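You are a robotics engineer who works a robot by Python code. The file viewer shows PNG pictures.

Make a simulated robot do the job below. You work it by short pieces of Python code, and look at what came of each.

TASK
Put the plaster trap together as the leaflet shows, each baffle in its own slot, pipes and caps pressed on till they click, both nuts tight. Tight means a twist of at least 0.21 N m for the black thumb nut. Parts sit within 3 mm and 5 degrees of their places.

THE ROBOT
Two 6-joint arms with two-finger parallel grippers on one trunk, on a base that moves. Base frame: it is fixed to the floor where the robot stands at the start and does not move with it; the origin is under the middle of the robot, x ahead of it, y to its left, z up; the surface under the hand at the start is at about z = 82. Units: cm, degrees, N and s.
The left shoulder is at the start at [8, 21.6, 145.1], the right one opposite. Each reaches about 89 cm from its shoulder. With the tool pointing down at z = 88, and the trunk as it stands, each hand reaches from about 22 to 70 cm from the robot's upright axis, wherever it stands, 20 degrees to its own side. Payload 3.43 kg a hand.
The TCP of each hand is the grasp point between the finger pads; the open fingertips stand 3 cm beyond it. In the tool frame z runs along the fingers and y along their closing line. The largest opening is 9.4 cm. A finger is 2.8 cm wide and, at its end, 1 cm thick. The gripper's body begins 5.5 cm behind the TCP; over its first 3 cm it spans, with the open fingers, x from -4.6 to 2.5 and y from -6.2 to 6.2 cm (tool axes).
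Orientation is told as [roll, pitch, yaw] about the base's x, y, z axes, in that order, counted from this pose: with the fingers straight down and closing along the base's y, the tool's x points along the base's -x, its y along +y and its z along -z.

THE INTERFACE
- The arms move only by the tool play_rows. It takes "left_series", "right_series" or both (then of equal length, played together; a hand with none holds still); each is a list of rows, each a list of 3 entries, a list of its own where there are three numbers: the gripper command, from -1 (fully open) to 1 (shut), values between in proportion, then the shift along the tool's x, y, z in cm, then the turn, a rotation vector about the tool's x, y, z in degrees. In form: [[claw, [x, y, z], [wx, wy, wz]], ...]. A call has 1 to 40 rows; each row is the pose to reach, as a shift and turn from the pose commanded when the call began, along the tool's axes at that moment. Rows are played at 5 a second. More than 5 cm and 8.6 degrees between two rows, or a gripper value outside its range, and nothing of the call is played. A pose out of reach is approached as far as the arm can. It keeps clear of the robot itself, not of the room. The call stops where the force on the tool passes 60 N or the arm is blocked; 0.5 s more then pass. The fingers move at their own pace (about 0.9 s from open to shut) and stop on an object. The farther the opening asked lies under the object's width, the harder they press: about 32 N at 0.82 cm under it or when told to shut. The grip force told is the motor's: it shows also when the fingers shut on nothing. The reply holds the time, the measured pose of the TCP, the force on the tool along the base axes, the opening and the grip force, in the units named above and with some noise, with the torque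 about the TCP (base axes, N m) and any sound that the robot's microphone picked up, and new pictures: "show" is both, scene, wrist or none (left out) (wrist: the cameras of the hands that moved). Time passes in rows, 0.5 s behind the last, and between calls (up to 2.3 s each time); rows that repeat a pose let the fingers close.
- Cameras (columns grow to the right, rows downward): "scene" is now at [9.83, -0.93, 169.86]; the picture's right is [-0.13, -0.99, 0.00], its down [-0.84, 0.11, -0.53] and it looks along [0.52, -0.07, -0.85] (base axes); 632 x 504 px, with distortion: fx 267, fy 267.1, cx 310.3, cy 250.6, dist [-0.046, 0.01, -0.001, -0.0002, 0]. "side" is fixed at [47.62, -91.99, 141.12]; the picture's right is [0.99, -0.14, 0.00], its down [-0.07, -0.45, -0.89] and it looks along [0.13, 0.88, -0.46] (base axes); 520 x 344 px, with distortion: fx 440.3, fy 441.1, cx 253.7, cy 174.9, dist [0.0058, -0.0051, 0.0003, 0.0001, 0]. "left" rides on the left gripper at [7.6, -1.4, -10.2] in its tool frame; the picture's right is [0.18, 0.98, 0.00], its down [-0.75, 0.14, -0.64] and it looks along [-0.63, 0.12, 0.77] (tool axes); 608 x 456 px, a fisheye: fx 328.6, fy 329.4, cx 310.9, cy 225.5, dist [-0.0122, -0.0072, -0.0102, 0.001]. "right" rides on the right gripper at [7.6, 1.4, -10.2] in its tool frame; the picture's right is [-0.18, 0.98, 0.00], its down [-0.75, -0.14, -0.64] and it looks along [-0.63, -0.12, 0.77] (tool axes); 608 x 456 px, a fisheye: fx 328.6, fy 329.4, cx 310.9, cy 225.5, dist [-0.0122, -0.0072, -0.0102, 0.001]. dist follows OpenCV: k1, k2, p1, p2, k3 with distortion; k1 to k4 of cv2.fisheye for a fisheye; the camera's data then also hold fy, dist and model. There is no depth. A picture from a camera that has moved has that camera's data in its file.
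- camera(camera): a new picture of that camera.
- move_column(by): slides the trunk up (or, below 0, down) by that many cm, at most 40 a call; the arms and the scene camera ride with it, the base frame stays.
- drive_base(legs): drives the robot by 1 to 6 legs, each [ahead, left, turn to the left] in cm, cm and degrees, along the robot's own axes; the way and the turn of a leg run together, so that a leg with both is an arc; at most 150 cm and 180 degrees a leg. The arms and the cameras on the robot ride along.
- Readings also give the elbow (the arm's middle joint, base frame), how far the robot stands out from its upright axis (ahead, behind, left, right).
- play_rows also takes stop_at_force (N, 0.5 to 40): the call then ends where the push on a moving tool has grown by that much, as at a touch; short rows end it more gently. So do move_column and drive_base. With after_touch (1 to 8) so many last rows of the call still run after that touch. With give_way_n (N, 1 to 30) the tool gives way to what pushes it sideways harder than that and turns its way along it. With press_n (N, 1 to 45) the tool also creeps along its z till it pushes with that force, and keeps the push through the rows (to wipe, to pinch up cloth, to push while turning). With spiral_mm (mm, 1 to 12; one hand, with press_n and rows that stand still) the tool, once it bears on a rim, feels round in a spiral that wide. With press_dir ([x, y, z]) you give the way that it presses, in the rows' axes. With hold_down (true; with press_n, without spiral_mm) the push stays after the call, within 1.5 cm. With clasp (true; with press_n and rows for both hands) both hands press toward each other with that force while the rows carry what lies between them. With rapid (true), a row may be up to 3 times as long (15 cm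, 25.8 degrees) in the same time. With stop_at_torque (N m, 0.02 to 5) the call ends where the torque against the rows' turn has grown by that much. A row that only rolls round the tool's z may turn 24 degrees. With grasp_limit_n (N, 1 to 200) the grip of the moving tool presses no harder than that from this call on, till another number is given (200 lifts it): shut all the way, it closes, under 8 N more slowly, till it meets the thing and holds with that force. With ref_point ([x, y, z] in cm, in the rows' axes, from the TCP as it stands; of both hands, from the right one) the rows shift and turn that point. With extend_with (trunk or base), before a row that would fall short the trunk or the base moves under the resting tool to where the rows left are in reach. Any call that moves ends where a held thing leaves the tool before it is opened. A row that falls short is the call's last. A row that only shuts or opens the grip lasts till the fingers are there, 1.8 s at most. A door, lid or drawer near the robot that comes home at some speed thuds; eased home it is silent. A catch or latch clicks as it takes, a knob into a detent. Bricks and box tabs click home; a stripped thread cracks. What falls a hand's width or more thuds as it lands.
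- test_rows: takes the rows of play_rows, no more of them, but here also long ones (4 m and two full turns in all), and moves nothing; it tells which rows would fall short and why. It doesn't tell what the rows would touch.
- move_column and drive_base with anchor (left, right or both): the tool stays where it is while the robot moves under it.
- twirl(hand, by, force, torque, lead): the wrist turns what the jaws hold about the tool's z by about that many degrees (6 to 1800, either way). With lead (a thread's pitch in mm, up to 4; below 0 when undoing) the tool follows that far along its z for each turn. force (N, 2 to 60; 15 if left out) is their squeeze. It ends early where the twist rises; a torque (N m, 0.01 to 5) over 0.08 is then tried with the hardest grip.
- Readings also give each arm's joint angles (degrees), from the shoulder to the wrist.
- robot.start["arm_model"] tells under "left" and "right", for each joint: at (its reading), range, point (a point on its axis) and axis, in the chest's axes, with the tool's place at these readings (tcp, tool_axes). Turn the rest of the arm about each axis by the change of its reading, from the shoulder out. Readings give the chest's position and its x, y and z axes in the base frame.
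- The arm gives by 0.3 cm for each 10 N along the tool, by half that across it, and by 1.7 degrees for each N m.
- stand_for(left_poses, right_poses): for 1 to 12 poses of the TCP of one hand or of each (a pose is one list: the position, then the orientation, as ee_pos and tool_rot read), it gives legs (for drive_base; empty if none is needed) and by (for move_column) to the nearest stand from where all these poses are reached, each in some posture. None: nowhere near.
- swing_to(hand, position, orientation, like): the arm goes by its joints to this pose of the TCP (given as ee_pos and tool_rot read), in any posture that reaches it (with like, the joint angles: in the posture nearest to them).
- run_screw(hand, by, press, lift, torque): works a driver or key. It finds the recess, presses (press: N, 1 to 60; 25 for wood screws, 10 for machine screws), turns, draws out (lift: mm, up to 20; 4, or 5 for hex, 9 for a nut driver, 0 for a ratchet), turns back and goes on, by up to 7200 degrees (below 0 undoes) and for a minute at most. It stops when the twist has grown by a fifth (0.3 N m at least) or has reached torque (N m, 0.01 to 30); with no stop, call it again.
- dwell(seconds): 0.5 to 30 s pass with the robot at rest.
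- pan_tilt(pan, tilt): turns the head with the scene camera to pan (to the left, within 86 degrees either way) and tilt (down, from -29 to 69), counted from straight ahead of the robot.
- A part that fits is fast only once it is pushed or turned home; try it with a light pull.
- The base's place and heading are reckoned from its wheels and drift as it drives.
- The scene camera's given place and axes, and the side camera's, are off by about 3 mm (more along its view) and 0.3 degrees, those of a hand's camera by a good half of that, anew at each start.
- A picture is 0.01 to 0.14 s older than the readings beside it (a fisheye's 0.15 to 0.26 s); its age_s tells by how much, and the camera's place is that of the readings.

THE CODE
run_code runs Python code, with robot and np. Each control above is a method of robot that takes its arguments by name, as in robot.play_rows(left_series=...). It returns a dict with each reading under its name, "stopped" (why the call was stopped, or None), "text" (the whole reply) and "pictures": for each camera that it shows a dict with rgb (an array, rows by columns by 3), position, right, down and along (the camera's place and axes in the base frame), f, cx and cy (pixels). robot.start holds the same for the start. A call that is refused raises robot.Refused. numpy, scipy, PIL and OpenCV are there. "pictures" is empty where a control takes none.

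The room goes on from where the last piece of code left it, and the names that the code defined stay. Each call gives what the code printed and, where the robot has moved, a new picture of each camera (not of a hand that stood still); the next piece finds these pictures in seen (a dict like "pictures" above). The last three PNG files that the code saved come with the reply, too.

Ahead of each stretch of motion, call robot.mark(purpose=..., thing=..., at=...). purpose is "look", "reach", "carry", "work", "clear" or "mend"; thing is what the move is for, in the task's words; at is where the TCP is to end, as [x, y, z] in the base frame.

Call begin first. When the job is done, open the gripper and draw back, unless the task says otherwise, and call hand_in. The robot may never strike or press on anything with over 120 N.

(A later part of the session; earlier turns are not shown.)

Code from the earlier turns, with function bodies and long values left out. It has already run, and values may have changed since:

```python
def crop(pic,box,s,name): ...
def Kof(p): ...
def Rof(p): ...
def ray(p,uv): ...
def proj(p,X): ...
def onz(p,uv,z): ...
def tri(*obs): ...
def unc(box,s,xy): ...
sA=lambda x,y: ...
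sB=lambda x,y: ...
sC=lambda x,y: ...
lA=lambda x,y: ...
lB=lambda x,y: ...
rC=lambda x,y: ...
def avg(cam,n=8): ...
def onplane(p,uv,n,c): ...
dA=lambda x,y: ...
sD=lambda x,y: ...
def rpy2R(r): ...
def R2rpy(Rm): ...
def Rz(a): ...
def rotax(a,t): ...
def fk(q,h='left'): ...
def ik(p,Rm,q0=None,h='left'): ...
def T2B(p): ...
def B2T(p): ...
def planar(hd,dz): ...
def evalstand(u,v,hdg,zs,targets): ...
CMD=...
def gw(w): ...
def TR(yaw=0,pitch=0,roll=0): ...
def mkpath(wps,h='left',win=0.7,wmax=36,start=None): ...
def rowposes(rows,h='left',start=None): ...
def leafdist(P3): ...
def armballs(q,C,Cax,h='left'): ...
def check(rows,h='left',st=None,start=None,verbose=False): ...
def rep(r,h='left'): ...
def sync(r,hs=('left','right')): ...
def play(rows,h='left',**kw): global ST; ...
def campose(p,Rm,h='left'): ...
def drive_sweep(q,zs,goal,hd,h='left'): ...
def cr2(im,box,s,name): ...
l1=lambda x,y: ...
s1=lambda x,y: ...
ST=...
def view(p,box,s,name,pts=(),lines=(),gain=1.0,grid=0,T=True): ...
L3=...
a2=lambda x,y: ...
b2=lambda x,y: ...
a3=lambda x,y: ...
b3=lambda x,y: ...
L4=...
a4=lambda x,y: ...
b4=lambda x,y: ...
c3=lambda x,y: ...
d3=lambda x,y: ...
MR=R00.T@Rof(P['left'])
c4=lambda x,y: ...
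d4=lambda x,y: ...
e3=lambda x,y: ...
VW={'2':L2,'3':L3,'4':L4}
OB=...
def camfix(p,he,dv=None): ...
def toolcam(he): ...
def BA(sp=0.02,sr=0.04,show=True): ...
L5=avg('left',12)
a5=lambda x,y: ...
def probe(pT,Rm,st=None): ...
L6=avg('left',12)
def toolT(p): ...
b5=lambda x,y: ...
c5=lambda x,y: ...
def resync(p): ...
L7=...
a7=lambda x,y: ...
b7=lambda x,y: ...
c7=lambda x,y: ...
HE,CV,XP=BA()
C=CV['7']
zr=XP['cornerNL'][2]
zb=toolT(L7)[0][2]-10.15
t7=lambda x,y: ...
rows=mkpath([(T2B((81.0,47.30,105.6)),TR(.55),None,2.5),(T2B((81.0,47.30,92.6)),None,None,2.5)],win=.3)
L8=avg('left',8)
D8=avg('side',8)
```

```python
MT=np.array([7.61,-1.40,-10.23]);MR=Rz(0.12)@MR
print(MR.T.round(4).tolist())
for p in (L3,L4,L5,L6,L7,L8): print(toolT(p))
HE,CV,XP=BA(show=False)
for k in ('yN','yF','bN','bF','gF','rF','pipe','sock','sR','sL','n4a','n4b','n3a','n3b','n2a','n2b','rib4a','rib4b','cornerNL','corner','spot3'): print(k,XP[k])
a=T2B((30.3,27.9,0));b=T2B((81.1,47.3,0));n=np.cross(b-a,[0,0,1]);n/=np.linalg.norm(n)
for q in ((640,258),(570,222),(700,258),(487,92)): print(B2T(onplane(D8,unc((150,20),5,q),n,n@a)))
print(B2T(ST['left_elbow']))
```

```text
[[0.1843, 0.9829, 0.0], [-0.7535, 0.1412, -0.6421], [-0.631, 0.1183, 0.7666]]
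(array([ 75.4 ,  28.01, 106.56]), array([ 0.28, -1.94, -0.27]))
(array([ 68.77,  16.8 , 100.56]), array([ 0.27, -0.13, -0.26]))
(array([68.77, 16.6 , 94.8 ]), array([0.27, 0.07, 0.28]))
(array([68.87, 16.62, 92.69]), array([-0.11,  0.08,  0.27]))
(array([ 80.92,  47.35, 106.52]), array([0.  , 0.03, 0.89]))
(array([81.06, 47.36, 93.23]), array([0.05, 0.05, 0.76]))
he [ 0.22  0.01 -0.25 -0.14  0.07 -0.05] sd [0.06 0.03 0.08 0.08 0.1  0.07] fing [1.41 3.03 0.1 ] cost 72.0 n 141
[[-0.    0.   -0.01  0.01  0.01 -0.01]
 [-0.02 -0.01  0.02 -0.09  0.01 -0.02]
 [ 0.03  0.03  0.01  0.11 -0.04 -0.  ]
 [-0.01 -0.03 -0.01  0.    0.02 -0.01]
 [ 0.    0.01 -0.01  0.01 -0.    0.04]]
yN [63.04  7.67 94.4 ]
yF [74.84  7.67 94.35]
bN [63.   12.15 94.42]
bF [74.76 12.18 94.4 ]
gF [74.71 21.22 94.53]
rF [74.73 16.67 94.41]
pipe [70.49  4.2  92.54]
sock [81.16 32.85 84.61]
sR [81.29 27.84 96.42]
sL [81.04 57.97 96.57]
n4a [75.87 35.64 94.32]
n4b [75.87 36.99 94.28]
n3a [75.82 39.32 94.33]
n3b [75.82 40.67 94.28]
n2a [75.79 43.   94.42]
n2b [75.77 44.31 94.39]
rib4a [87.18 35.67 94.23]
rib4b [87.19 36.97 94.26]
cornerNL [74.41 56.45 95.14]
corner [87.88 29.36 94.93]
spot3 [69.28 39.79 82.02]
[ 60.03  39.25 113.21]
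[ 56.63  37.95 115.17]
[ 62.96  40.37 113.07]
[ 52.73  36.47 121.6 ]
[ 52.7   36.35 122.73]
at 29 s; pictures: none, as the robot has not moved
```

```python
def uc(v): return 81.14-0.0078*(v-42.9)
def opened(w):
    return [[gw(w),[0,0,0],[0,0,0]]],[CMD['left'][0],CMD['left'][1],gw(w)]
def safe(o,leaf=2.3): return o[:,7].min()>leaf and o[:,4].min()>-114.9 and o[:,6].max()<.05 and o[:,8].min()>1
resync(L8)
robot.mark(purpose='clear',thing='red baffle',at=[float(x) for x in T2B((81.06,47.36,100))])
rows,s0=opened(1.8)
GY=np.array([68.3,7.63,93.2])
rows+=mkpath([(T2B((81.06,47.36,100.5)),None,None,12),(T2B((77,30,102.5)),TR(.4),None,20),(T2B(GY+[0.2,1.0,8]),None,None,20),(T2B(GY+[0,0,5.2]),TR(.3),None,10)],start=s0)
o=check(rows)
print(np.array([B2T(p) for p,_ in rowposes(rows)]))
if safe(o):
    k=6
    robot.mark(purpose='reach',thing='yellow baffle',at=[float(x) for x in T2B(GY)])
    r=play(rows)
    L9=avg('left',10);print(toolT(L9))
    view(L9,(150,0,450,260),4.4,'a.png',[XP[k] for k in ('yN','yF','bN','bF','pipe')],gain=1.3)
```

```text
20 rows; q min [  -4.   12.   46.   -0. -108.  -20.] max [ 46.  34.  96.   0. -80.  28.] ikerr 0.00 leaflet 4.2 wall 6.1
[[ 81.06  47.36  93.23]
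 [ 81.06  47.36  93.32]
 [ 81.06  47.36  94.15]
 [ 81.06  47.36  96.03]
 [ 81.04  47.29  98.24]
 [ 80.81  46.3  100.01]
 [ 80.16  43.53 100.91]
 [ 79.31  39.87 101.36]
 [ 78.44  36.15 101.79]
 [ 77.54  32.45 102.18]
 [ 76.44  28.8  102.34]
 [ 75.1   25.23 102.21]
 [ 73.69  21.68 101.99]
 [ 72.28  18.13 101.78]
 [ 70.87  14.58 101.56]
 [ 69.53  11.2  101.25]
 [ 68.65   8.84 100.4 ]
 [ 68.36   7.9   99.13]
 [ 68.31   7.66  98.47]
 [ 68.3    7.63  98.4 ]]
t 34.6 stopped: None | T [67.93  7.66 98.18] rot [0.1 0.1 0.4] F(T) [0.37 0.45 0.4 ] M [-0.02 -0.02 -0.02] w 1.78 gf 0.0 chest z 150.44
   > left joints allow a turn about the tool's z of: [200.0, -140.0]
   meas-cmd [-0.37  0.03 -0.22] [0.13 0.06 0.1 ]
(array([68.07,  7.72, 98.17]), array([0.05, 0.09, 0.4 ]))
at 35 s; pictures: scene, left, side, a.png
```

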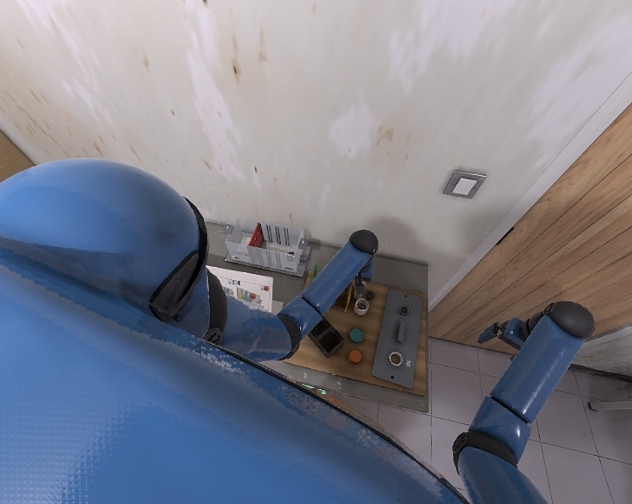

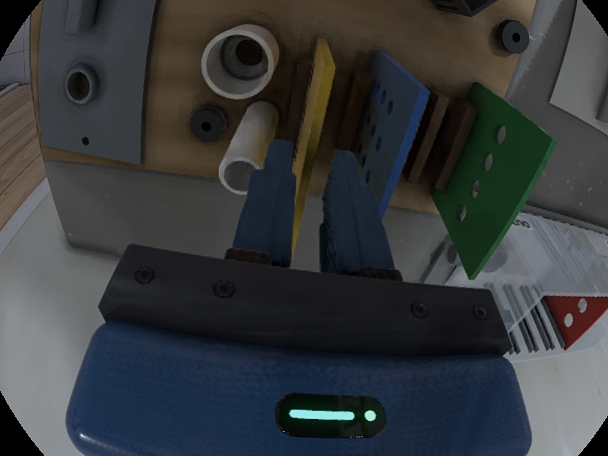

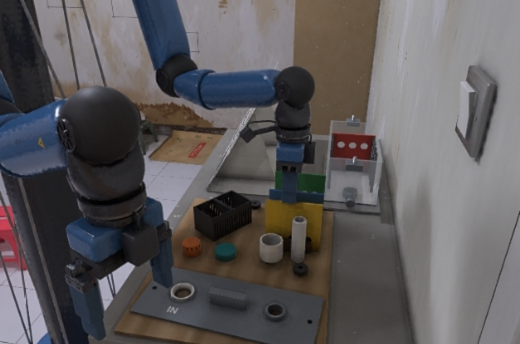

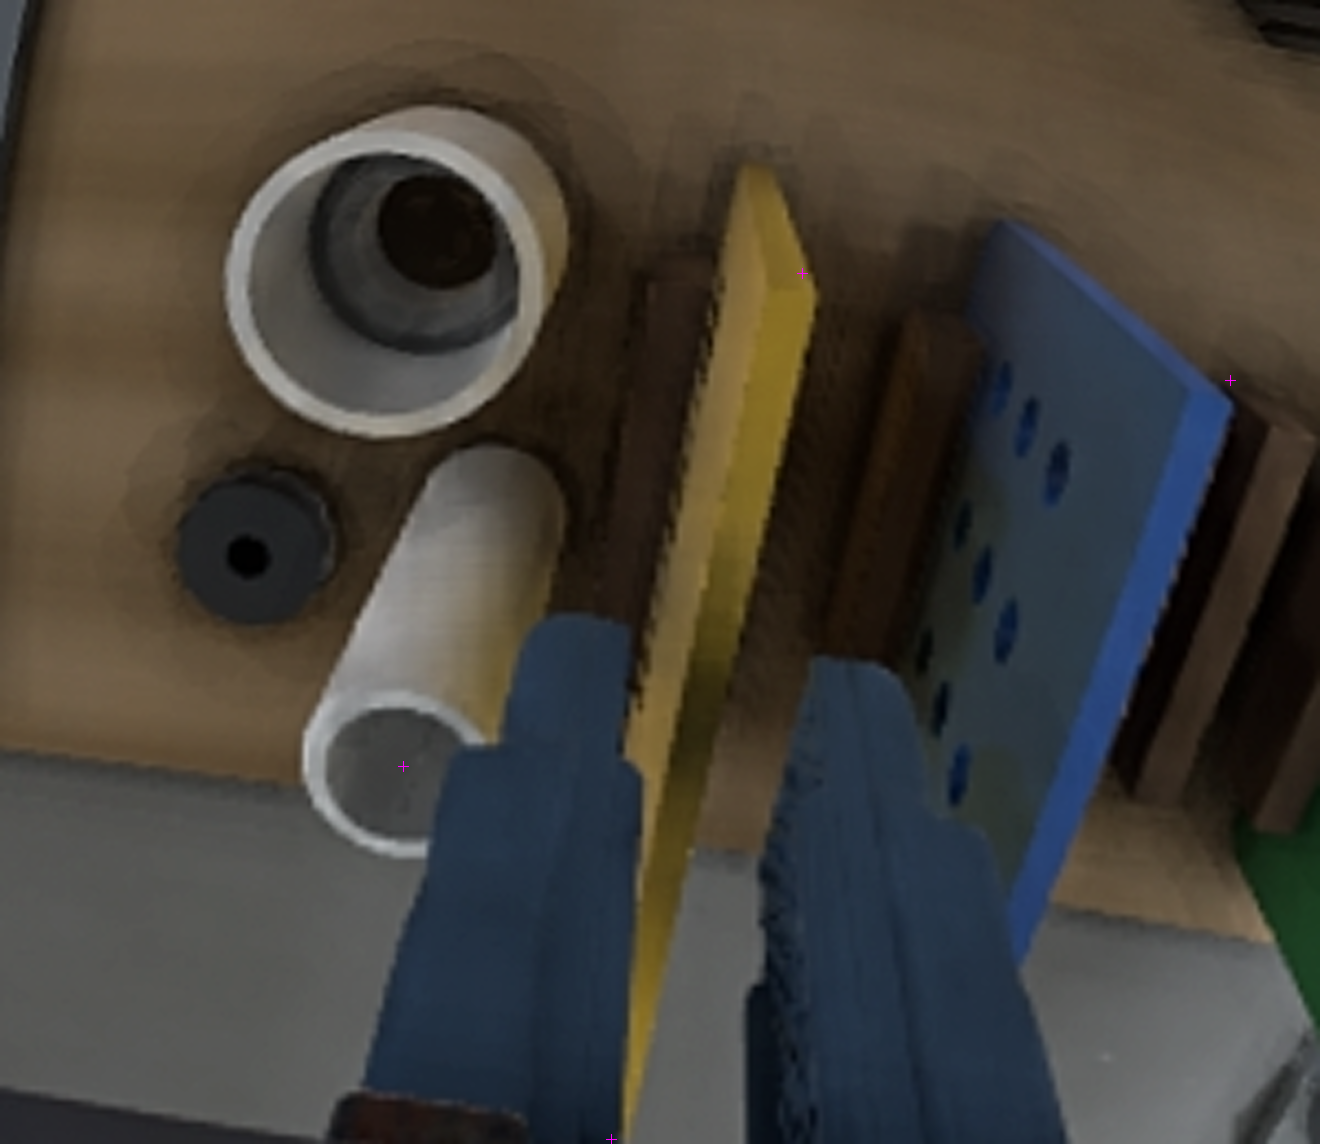

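```python
C9=camfix(L9,HE)
print('yN',B2T(onz(C9,a4(792,288),94.4)),'bottom',B2T(onz(C9,a4(757,167),82.6)),'bN',B2T(onz(C9,a4(1212,397),94.4)),'pipe',B2T(onz(C9,a4(402,773),92.54)))
resync(L9)
GY=np.array([68.2,7.66,93.2])
rows=mkpath([(T2B(GY),TR(.4),gw(1.7),6)],win=.5)
rows+= [[1.0]+rows[-1][1:]]
r=play(rows,stop_at_force=10)
L10=avg('left',8);print(toolT(L10))
```

```text
yN [63.02  7.68 94.4 ] bottom [63.21  7.78 82.6 ] bN [63.05 12.18 94.4 ] pipe [70.5   4.21 92.54]
t 37.8 stopped: None | T [68.21  7.59 93.22] rot [-0.1 -0.3  0.1] F(T) [-1.02  0.49  0.  ] M [ 0.02 -0.05 -0.03] w 0.87 gf 31.9 chest z 150.44
   > left joints allow a turn about the tool's z of: [200.0, -140.0]
   meas-cmd [ 0.01 -0.07  0.02] [-0.19 -0.25 -0.3 ]
(array([68.28,  7.59, 93.25]), array([-0.09, -0.39,  0.11]))
at 38 s; pictures: scene, left, side
```

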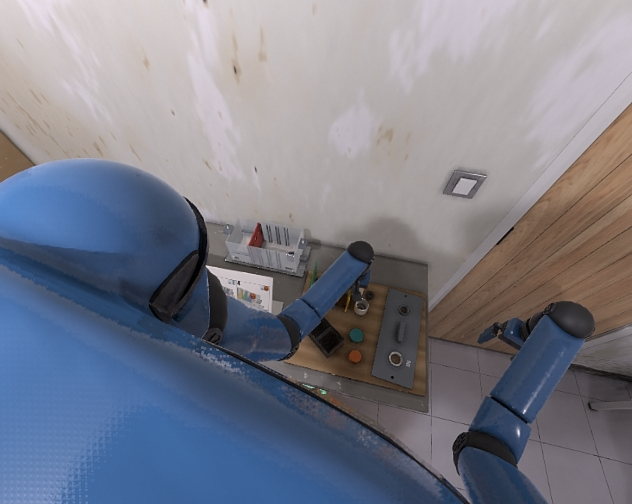

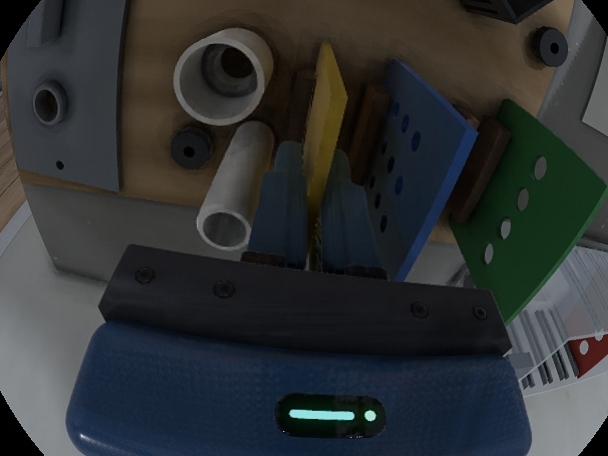

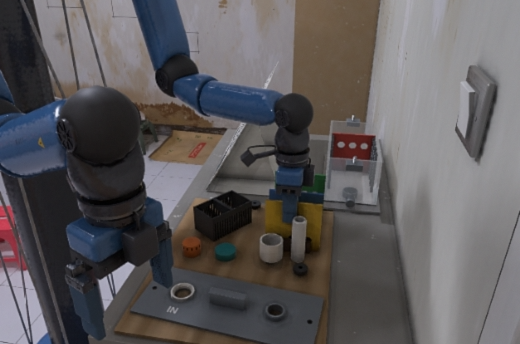

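```python
def carry_baffle(name,G,off,vs,zoff):
    zh=96.3+zoff;HV=np.array([uc(vs)-off,vs,zh])
    robot.mark(purpose='carry',thing=name,at=[float(x) for x in T2B((HV[0],vs,83.05+zoff))])
    p=B2T(CMD['left'][0])
    rows=mkpath([(T2B((p[0],p[1],p[2]+5.7)),None,None,10),(T2B((76.5,p[1]+1,zh+1.5)),TR(.5,-2),None,18),(T2B((HV[0]-.5,max(p[1]+6,20),zh+2.2)),TR(.5,-.2),None,18),(T2B((HV[0],vs-2.3,zh+2.0)),None,None,18),(T2B(HV),TR(.45,-.15),None,8)])
    o=check(rows)
    if safe(o):
        r=play(rows);Lx=avg('left',12);print(toolT(Lx));return Lx
L11=carry_baffle('yellow baffle',GY,0.65,43.70,10.7)
C=camfix(L11,HE)
def slotlines(vs):
    Ls=[[(uc(v)-6,v,95.05) for v in (30,56)],[(uc(v)+6,v,95.05) for v in (30,56)]]
    for s in (-1,1): Ls.append([(uc(vs)-6,vs-.045+s*.3,93.9),(uc(vs)-5.3,vs-.045+s*.3,93.9)])
    return Ls
view(C,(250,0,390,110),9,'a.png',lines=slotlines(43.7),gain=1.2)
```

```text
22 rows; q min [  -4.   11.   79.   -1. -115.  -17.] max [ 42.  30.  92.   0. -93.  29.] ikerr 0.00 leaflet 7.4 wall 6.7
t 42.7 stopped: None | T [ 80.56  43.7  106.92] rot [ 0.  -0.4  0. ] F(T) [ 0.02  0.54 -0.8 ] M [-0.    0.01  0.  ] w 0.87 gf 31.8 chest z 150.44
   > left joints allow a turn about the tool's z of: [150.0, -190.0]
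   meas-cmd [ 0.07  0.01 -0.08] [-0.08 -0.24 -0.45]
(array([ 80.66,  43.6 , 107.  ]), array([-0.13, -0.43,  0.09]))
at 43 s; pictures: scene, left, side, a.png
```

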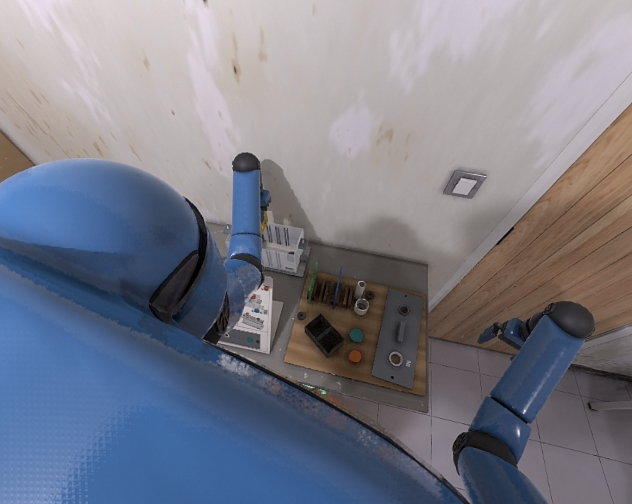

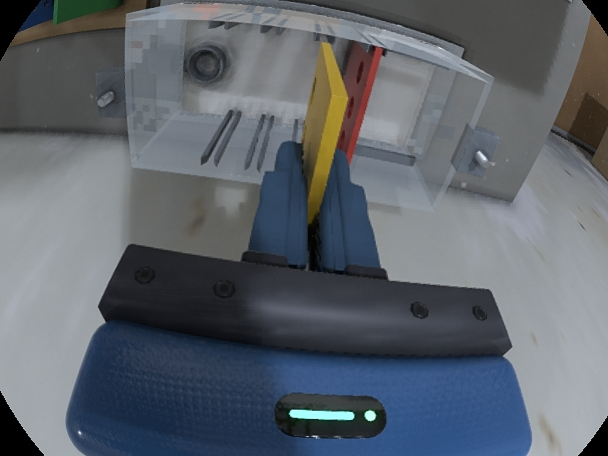

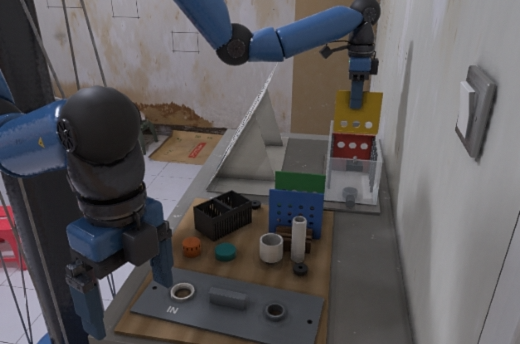

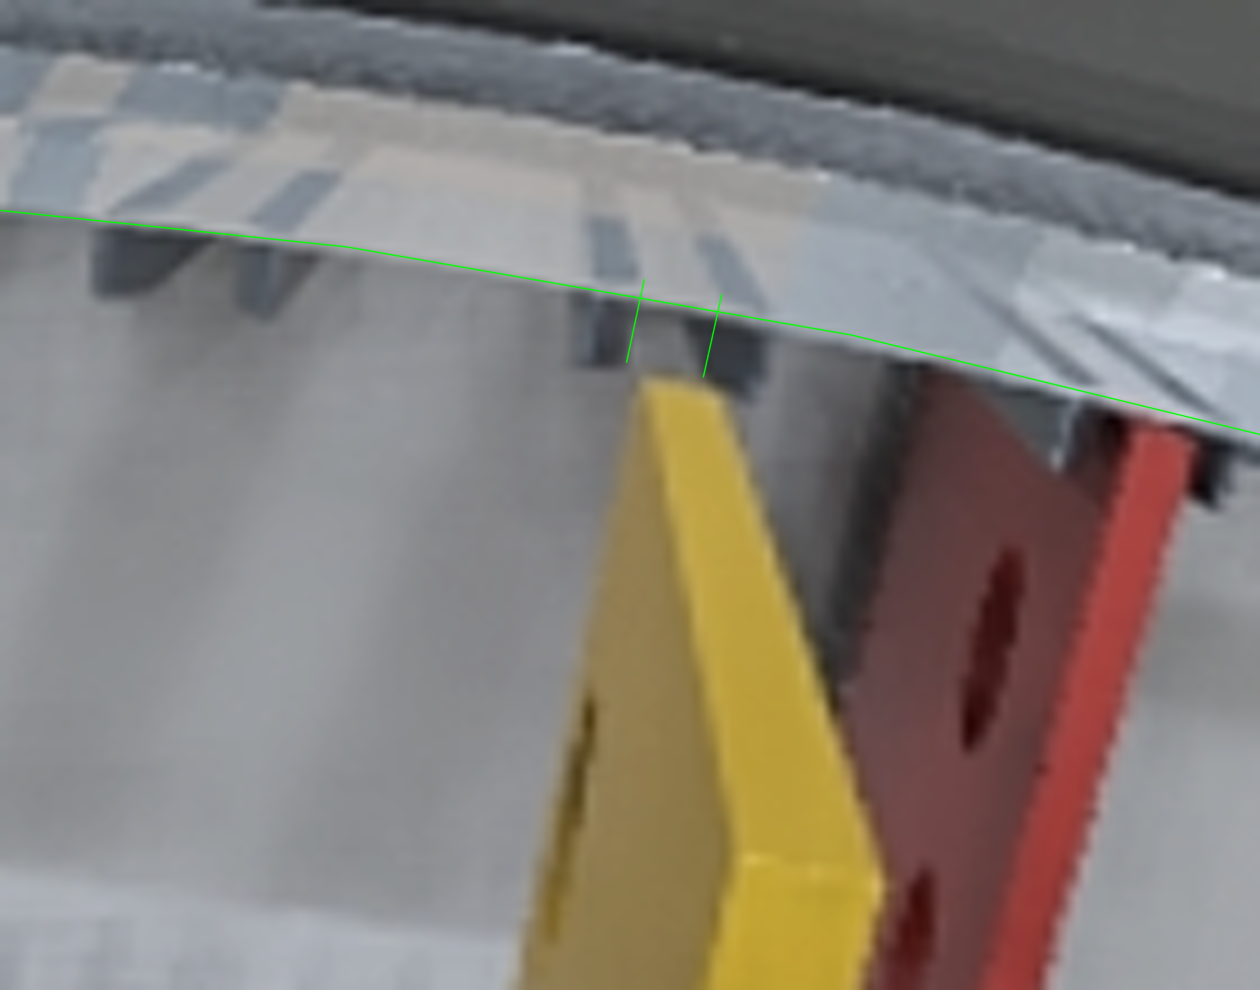

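```python
h9=lambda x,y:unc((250,0),9,(x,y))
print(B2T(onz(C,h9(645,379),96.3)),B2T(onz(C,h9(716,390),96.3)),'top',B2T(onz(C,h9(738,856),108.15)),B2T(onz(C,h9(884,877),108.15)))
C10=camfix(L10,HE)
view(C10,(290,20,380,130),9,'a.png',gain=1.5)
print(proj(C10,T2B((63.05,7.4,82.55))),proj(C10,T2B((63.05,7.9,82.55))),proj(C10,T2B((63.05,7.4,94.4))))
print('red top near',B2T(onz(C,h9(1130,425),94.9)),B2T(onz(C,h9(1196,440),94.9)))
```

```text
[75.61 43.39 96.3 ] [75.59 43.89 96.3 ] top [ 75.51  43.34 108.15] [ 75.48  43.82 108.15]
[321.88  39.05] [329.8   40.59] [334.36  92.52]
red top near [75.33 47.06 94.9 ] [75.31 47.58 94.9 ]
at 43 s; pictures: a.png
```

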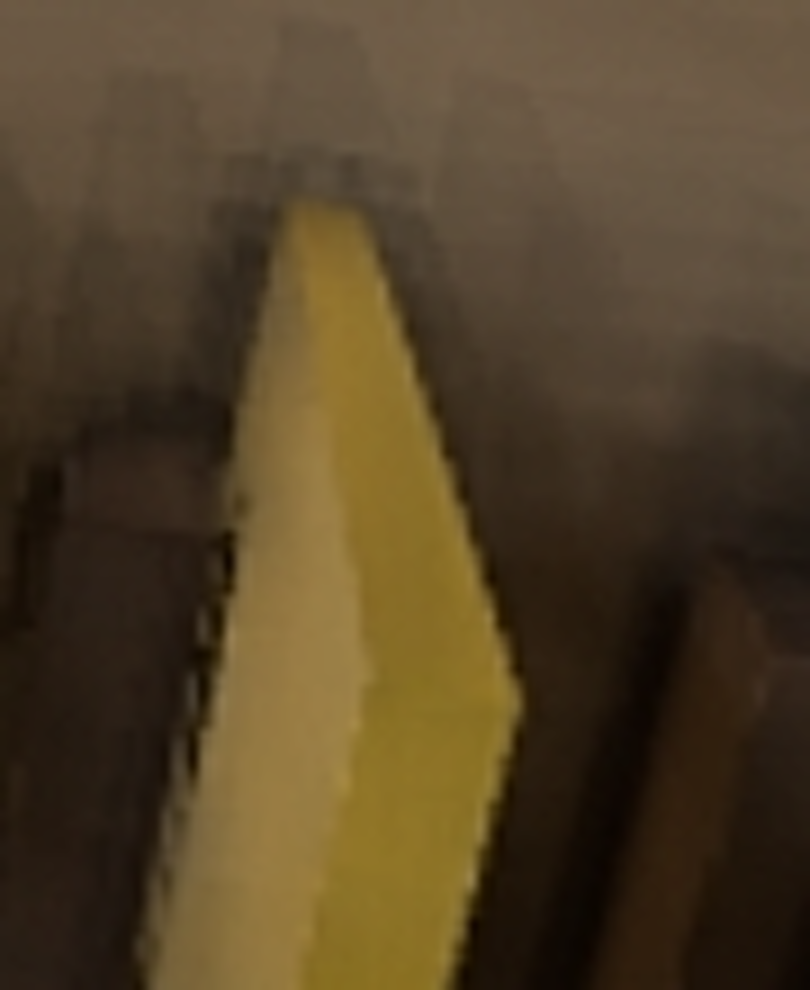

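```python
def insert(Lx,du,dv,dyaw,zend):
    p=B2T(CMD['left'][0]);a=toolT(Lx)[0];Rm=Rz(dyaw)@CMD['left'][1];dz=p[2]-a[2]
    rows=mkpath([(T2B(p+[du,dv,-0.5]),Rm,None,2.5),(T2B((p[0]+du-.05,p[1]+dv,zend+dz)),None,None,2.5)],win=.3)
    o=check(rows)
    if safe(o):
        r=play(rows,stop_at_force=7);Ly=avg('left',8);print(toolT(Ly));return Ly
L12=insert(L11,-0.27,0.05,0.35,93.1)
```

```text
30 rows; q min [  42.   28.   55.    0. -109.  -17.] max [ 42.  29.  79.   0. -84. -17.] ikerr 0.00 leaflet 3.4 wall 6.8
t 49.4 stopped: stopped in row 30 (left hand): the force on the tool changed by as much as was asked; the commanded pose now lies on the row's line, as far along as the tool got | T [80.45 43.65 93.48] rot [ 0.  -0.3  0.5] F(T) [0.25 0.51 0.3 ] M [-0.01  0.06  0.  ] w 0.87 gf 31.7 chest z 150.44
   > left joints allow a turn about the tool's z of: [150.0, -190.0]
   > stopped in row 30 (left hand): the force on the tool changed by as much as was asked; the commanded pose now lies on the row's line, as far along as the tool got
   meas-cmd [0. 0. 0.] [0. 0. 0.]
(array([80.37, 43.64, 93.55]), array([-0.1 , -0.42,  0.55]))
at 49 s; pictures: scene, left, side
```

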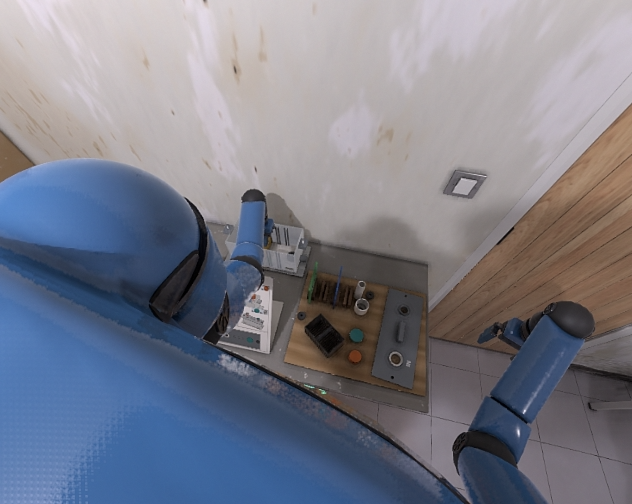

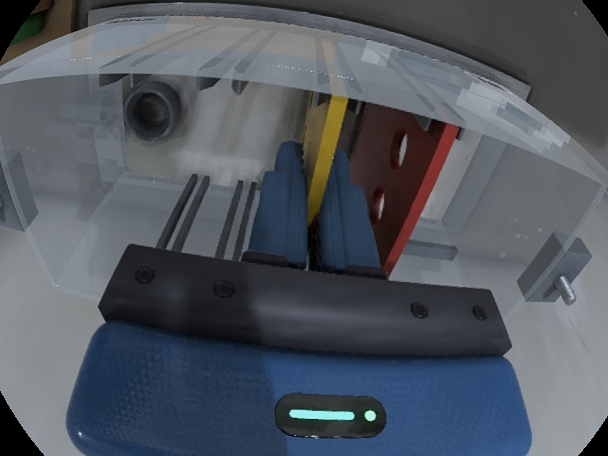

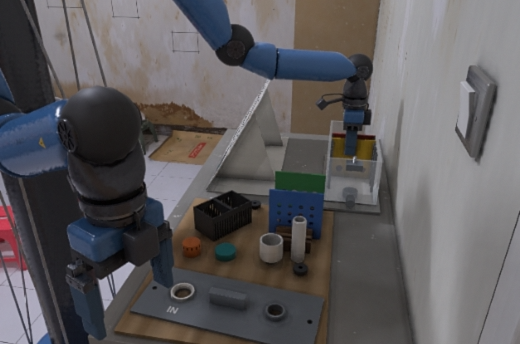

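```python
def next_baffle(Lx,prev,name,G):
    resync(Lx);p=B2T(CMD['left'][0])
    robot.mark(purpose='clear',thing=prev,at=[float(x) for x in T2B((p[0],p[1],100.5))])
    rows,s0=opened(1.8)
    rows+=mkpath([(T2B((p[0],p[1],100.8)),None,None,12),(T2B((76,(p[1]+G[1])/2,102.5)),TR(.4),None,20),(T2B(G+[0.3,1.0,8]),None,None,20),(T2B(G+[0,0,5.4]),TR(.4),None,10)],start=s0)
    o=check(rows)
    if safe(o):
        robot.mark(purpose='reach',thing=name,at=[float(x) for x in T2B(G)])
        r=play(rows);Ly=avg('left',10);print(toolT(Ly));return Ly
GG=np.array([68.85,21.15,93.2])
probe(GG,TR(.4))
L13=next_baffle(L12,'yellow baffle','green baffle',GG)
C=camfix(L13,HE)
view(C,(250,0,390,110),9,'a.png',[(62.95,21.12,94.4)],gain=1.3)
```

```text
[68.85 21.15 93.2 ] q [ 15.   5.  90.  -0. -95.  10.] err 0.00 leaf 4.1 (ball 4)
16 rows; q min [  15.    6.   56.   -0. -109.  -17.] max [ 42.  29. 101.   0. -84.  10.] ikerr 0.00 leaflet 3.5 wall 6.9
t 53.1 stopped: None | T [68.81 21.21 98.47] rot [-0.1  0.1  0.5] F(T) [ 0.13 -0.06  0.7 ] M [-0.02  0.   -0.02] w 1.79 gf 0.2 chest z 150.44
   > left joints allow a turn about the tool's z of: [180.0, -160.0]
   meas-cmd [-0.04  0.06 -0.13] [-0.06  0.13  0.1 ]
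(array([68.83, 21.17, 98.49]), array([0.02, 0.09, 0.47]))
at 53 s; pictures: scene, left, side, a.png
```

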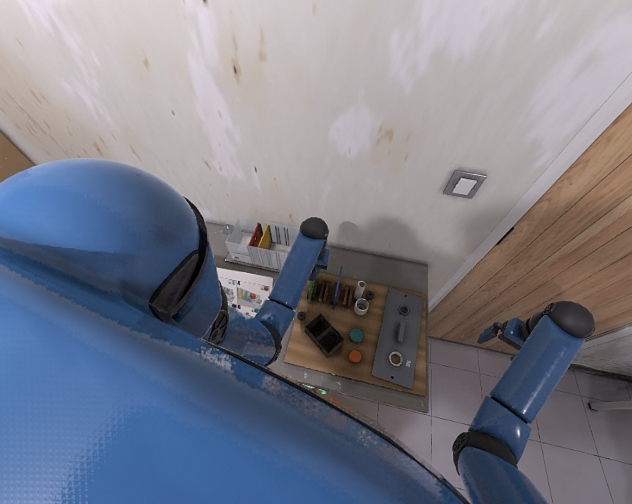

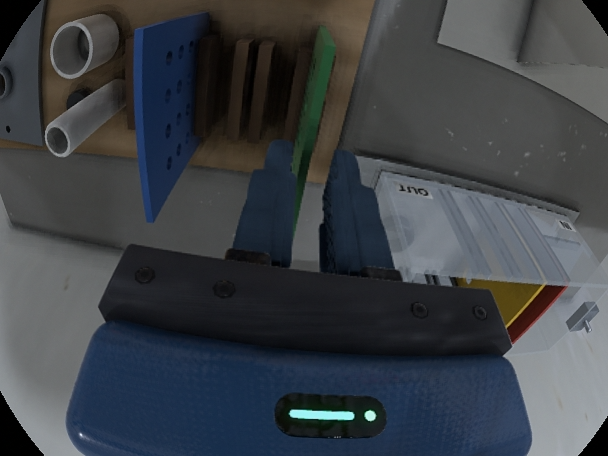

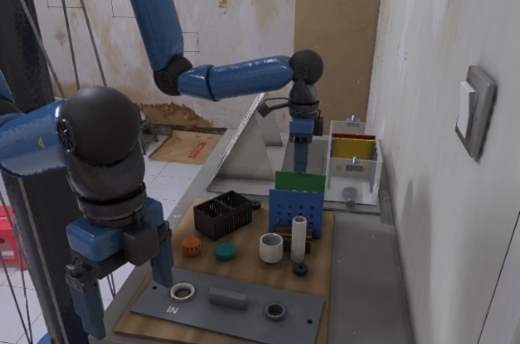

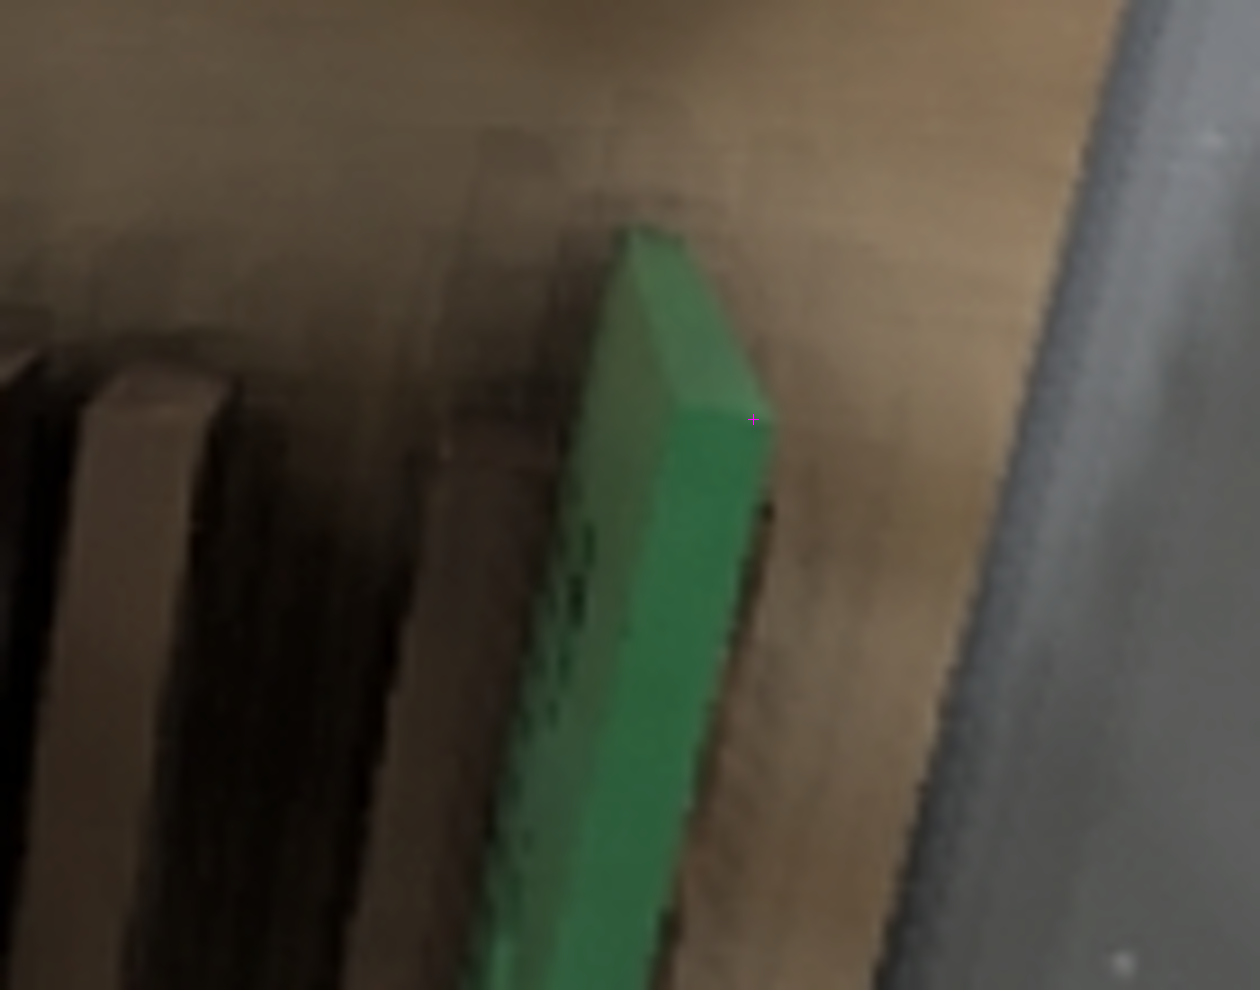

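```python
def grip_baffle(Lx,G):
    p=B2T(CMD['left'][0]);a=toolT(Lx)[0]
    rows=mkpath([(T2B(G+p-a),None,None,6)],win=.5)
    rows+= [[1.0]+rows[-1][1:]]
    r=play(rows,stop_at_force=10);Ly=avg('left',4);print(toolT(Ly));return r,Ly
print(B2T(onz(C,h9(729,413),94.4)))
r,L14=grip_baffle(L13,np.array([68.84,21.07,93.2]))
if not r['stopped'] and .7<r['left_gripper_width']<1:
    a=toolT(L14)[0]
    L15=carry_baffle('green baffle',GG,68.84-a[0],40.03,a[2]-82.55)
    C=camfix(L15,HE)
    view(C,(250,0,390,110),9,'a.png',lines=slotlines(40.03),gain=1.2)
```

```text
[62.94 21.   94.4 ]
t 56.5 stopped: None | T [68.83 21.1  93.3 ] rot [-0.1  0.   0.5] F(T) [-0.19  0.25  1.2 ] M [-0.02 -0.03 -0.03] w 0.89 gf 32.4 chest z 150.44
   > left joints allow a turn about the tool's z of: [180.0, -160.0]
   meas-cmd [-0.03  0.05 -0.01] [-0.09  0.03  0.1 ]
(array([68.92, 21.15, 93.18]), array([-0.  ,  0.05,  0.44]))
17 rows; q min [  15.    5.   80.   -0. -115.  -13.] max [ 38.  29. 100.   0. -95.  10.] ikerr 0.00 leaflet 4.2 wall 6.0
Traceback (most recent call last):
  File "code37", line 12, in <module>
    C=camfix(L15,HE)
  File "code19", line 36, in camfix
    c=dict(p);Rc=Rof(p);Rt=Rc@MR.T
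TypeError: 'NoneType' object is not iterable
at 56 s; pictures: scene, left, side
```

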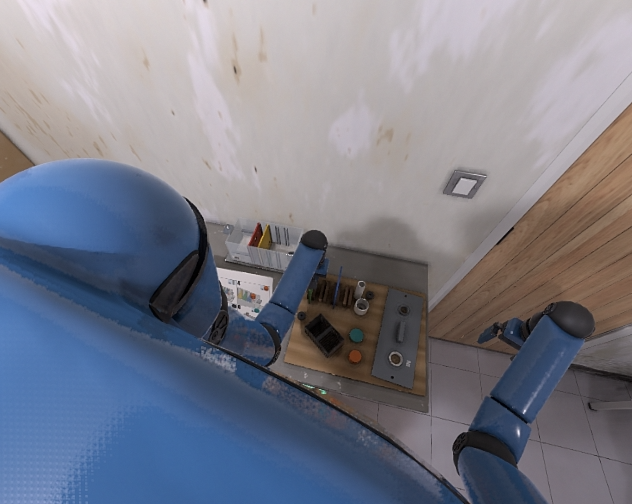

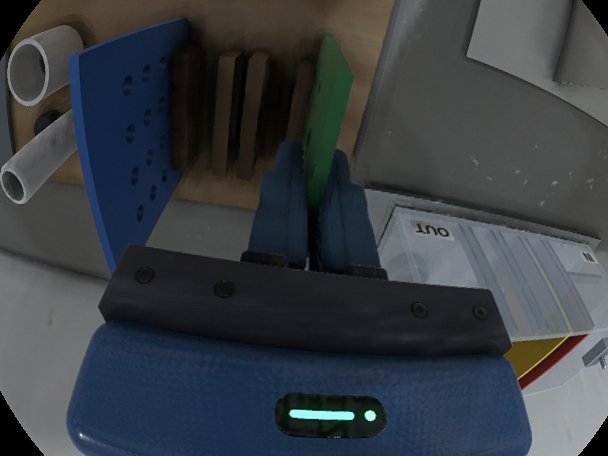

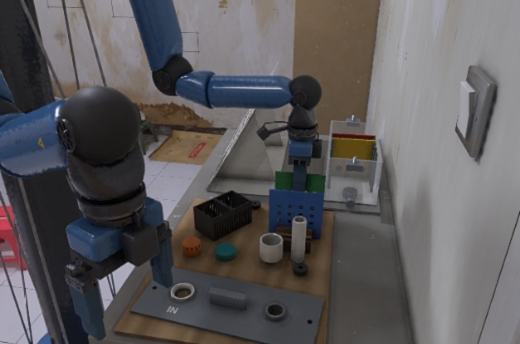

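```python
def carry_baffle(name,off,vs,zoff,pit=0):
    zh=96.3+zoff;HV=np.array([uc(vs)-off,vs,zh])
    robot.mark(purpose='carry',thing=name,at=[float(x) for x in T2B((HV[0],vs,83.05+zoff))])
    p=B2T(CMD['left'][0])
    rows=mkpath([(T2B((p[0],p[1],p[2]+5.7)),None,None,10),(T2B((77.5,p[1]+.7,zh+1.6)),TR(.45,-3),None,18),(T2B((HV[0]-.3,max(p[1]+6,20),zh+2.0)),TR(.45,-1),None,18),(T2B((HV[0],vs-2.3,zh+1.8)),TR(.4,pit),None,18),(T2B(HV),TR(.4,pit),None,8)])
    o=check(rows)
    if safe(o):
        r=play(rows);Lx=avg('left',12);print(toolT(Lx));return Lx
a=toolT(L14)[0]
L15=carry_baffle('green baffle',68.84-a[0],40.03,a[2]-82.55)
C=camfix(L15,HE)
view(C,(250,0,390,110),9,'a.png',lines=slotlines(40.03),gain=1.2)
```

```text
17 rows; q min [  15.    5.   80.   -0. -114.  -13.] max [ 38.  29.  99.   0. -95.  10.] ikerr 0.00 leaflet 4.2 wall 6.0
t 60.2 stopped: None | T [ 81.15  40.08 106.82] rot [0.1 0.1 0.5] F(T) [-0.41 -0.35  0.1 ] M [ 0.01 -0.02  0.  ] w 0.89 gf 31.8 chest z 150.44
   > left joints allow a turn about the tool's z of: [150.0, -180.0]
   meas-cmd [-0.09  0.05 -0.12] [0.13 0.06 0.1 ]
(array([ 81.26,  40.05, 106.79]), array([0.16, 0.04, 0.45]))
at 60 s; pictures: scene, left, side, a.png
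```

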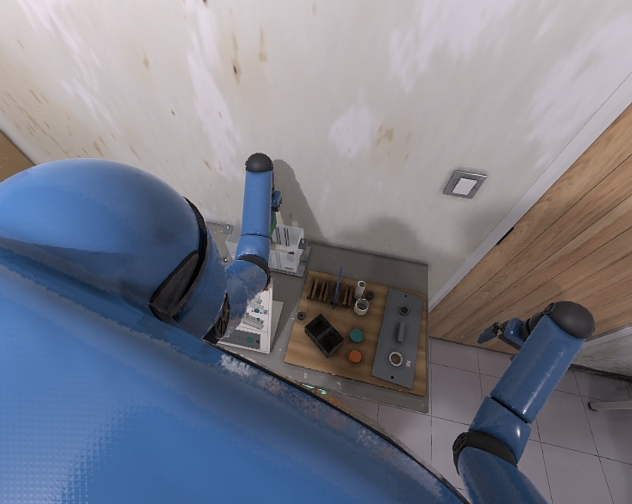

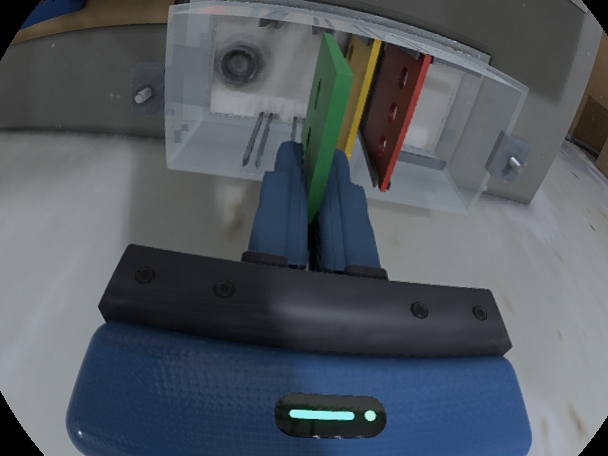

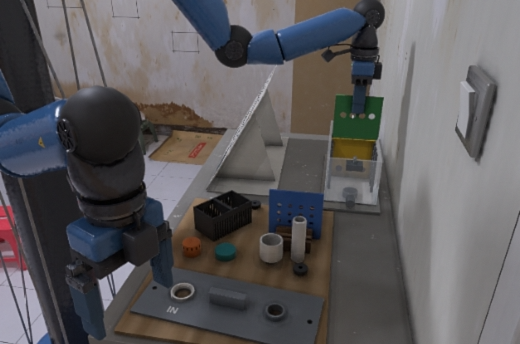

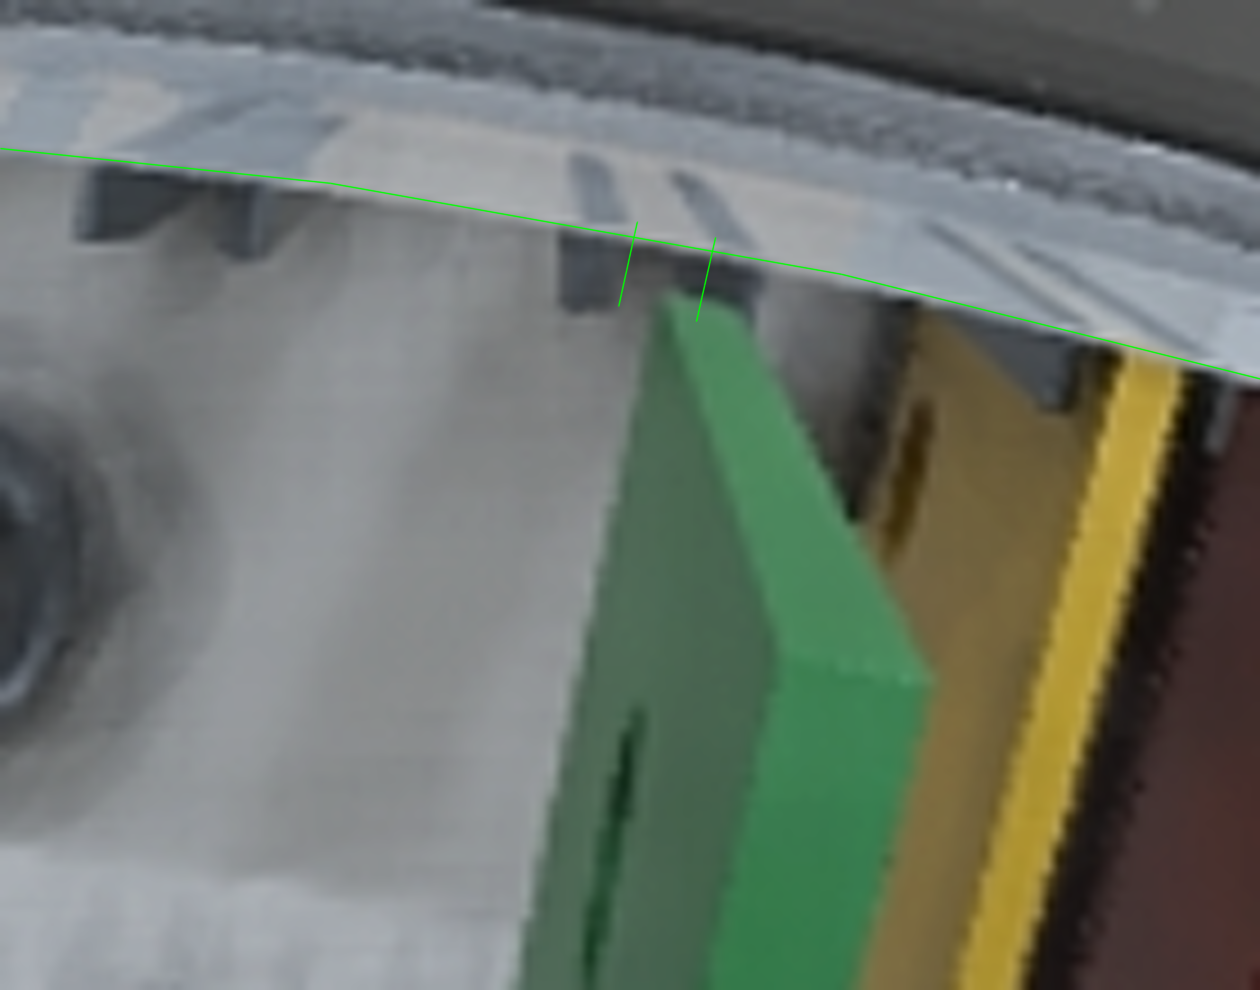

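```python
zb=106.79-10.63
print(B2T(onz(C,h9(664,291),zb)),B2T(onz(C,h9(736,306),zb)),'top',B2T(onz(C,h9(779,652),zb+11.85)),B2T(onz(C,h9(933,682),zb+11.85)),'wall',uc(40)-6)
view(C,(340,30,450,210),6,'a.png',gain=1.3)
```

```text
[75.46 39.86 96.16] [75.46 40.36 96.16] top [ 75.41  39.73 108.01] [ 75.39  40.22 108.01] wall 75.16262
at 60 s; pictures: a.png
```

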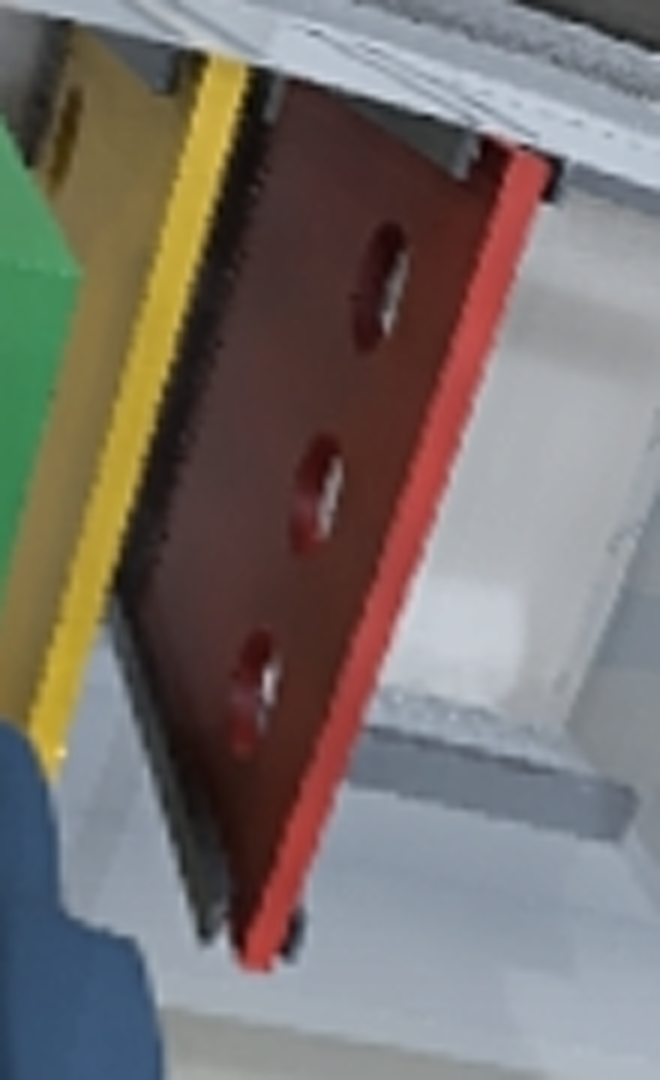

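```python
L16=insert(L15,-0.09,-0.09,0.0,93.1)
if L16 is not None and toolT(L16)[0][2]<93.95:
    D16=avg('side',6);crop(D16,(150,20,420,230),5,'b.png')
    GB=np.array([68.88,12.15,93.2])
    L17=next_baffle(L16,'green baffle','blue baffle',GB)
    C=camfix(L17,HE)
    view(C,(250,0,390,110),9,'a.png',[(63.0,12.15,94.4)],gain=1.3)
```

```text
29 rows; q min [  38.   28.   56.   -0. -109.  -13.] max [ 38.  29.  80.  -0. -84. -13.] ikerr 0.00 leaflet 3.5 wall 6.0
t 66.7 stopped: stopped in row 29 (left hand): the force on the tool changed by as much as was asked; the commanded pose now lies on the row's line, as far along as the tool got | T [81.27 40.02 93.51] rot [0.1 0.1 0.5] F(T) [ 1.05 -0.59  0.8 ] M [ 0.02  0.08 -0.02] w 0.89 gf 31.7 chest z 150.44
   > left joints allow a turn about the tool's z of: [160.0, -180.0]
   > stopped in row 29 (left hand): the force on the tool changed by as much as was asked; the commanded pose now lies on the row's line, as far along as the tool got
   meas-cmd [0. 0. 0.] [0. 0. 0.]
(array([81.09, 39.94, 93.45]), array([0.08, 0.1 , 0.41]))
17 rows; q min [   2.   10.   56.   -0. -108.  -13.] max [ 38.  29.  97.   0. -85.  23.] ikerr 0.00 leaflet 3.6 wall 6.1
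t 70.8 stopped: None | T [68.89 12.04 98.66] rot [-0.1  0.   0.4] F(T) [ 0.45 -0.37  0.4 ] M [-0.04  0.03 -0.03] w 1.79 gf 0.1 chest z 150.44
   > left joints allow a turn about the tool's z of: [190.0, -150.0]
   meas-cmd [ 0.01 -0.11  0.06] [-0.09  0.03 -0.  ]
(array([68.88, 12.11, 98.8 ]), array([-0.04, -0.18,  0.5 ]))
at 71 s; pictures: scene, left, side, b.png, a.png
```

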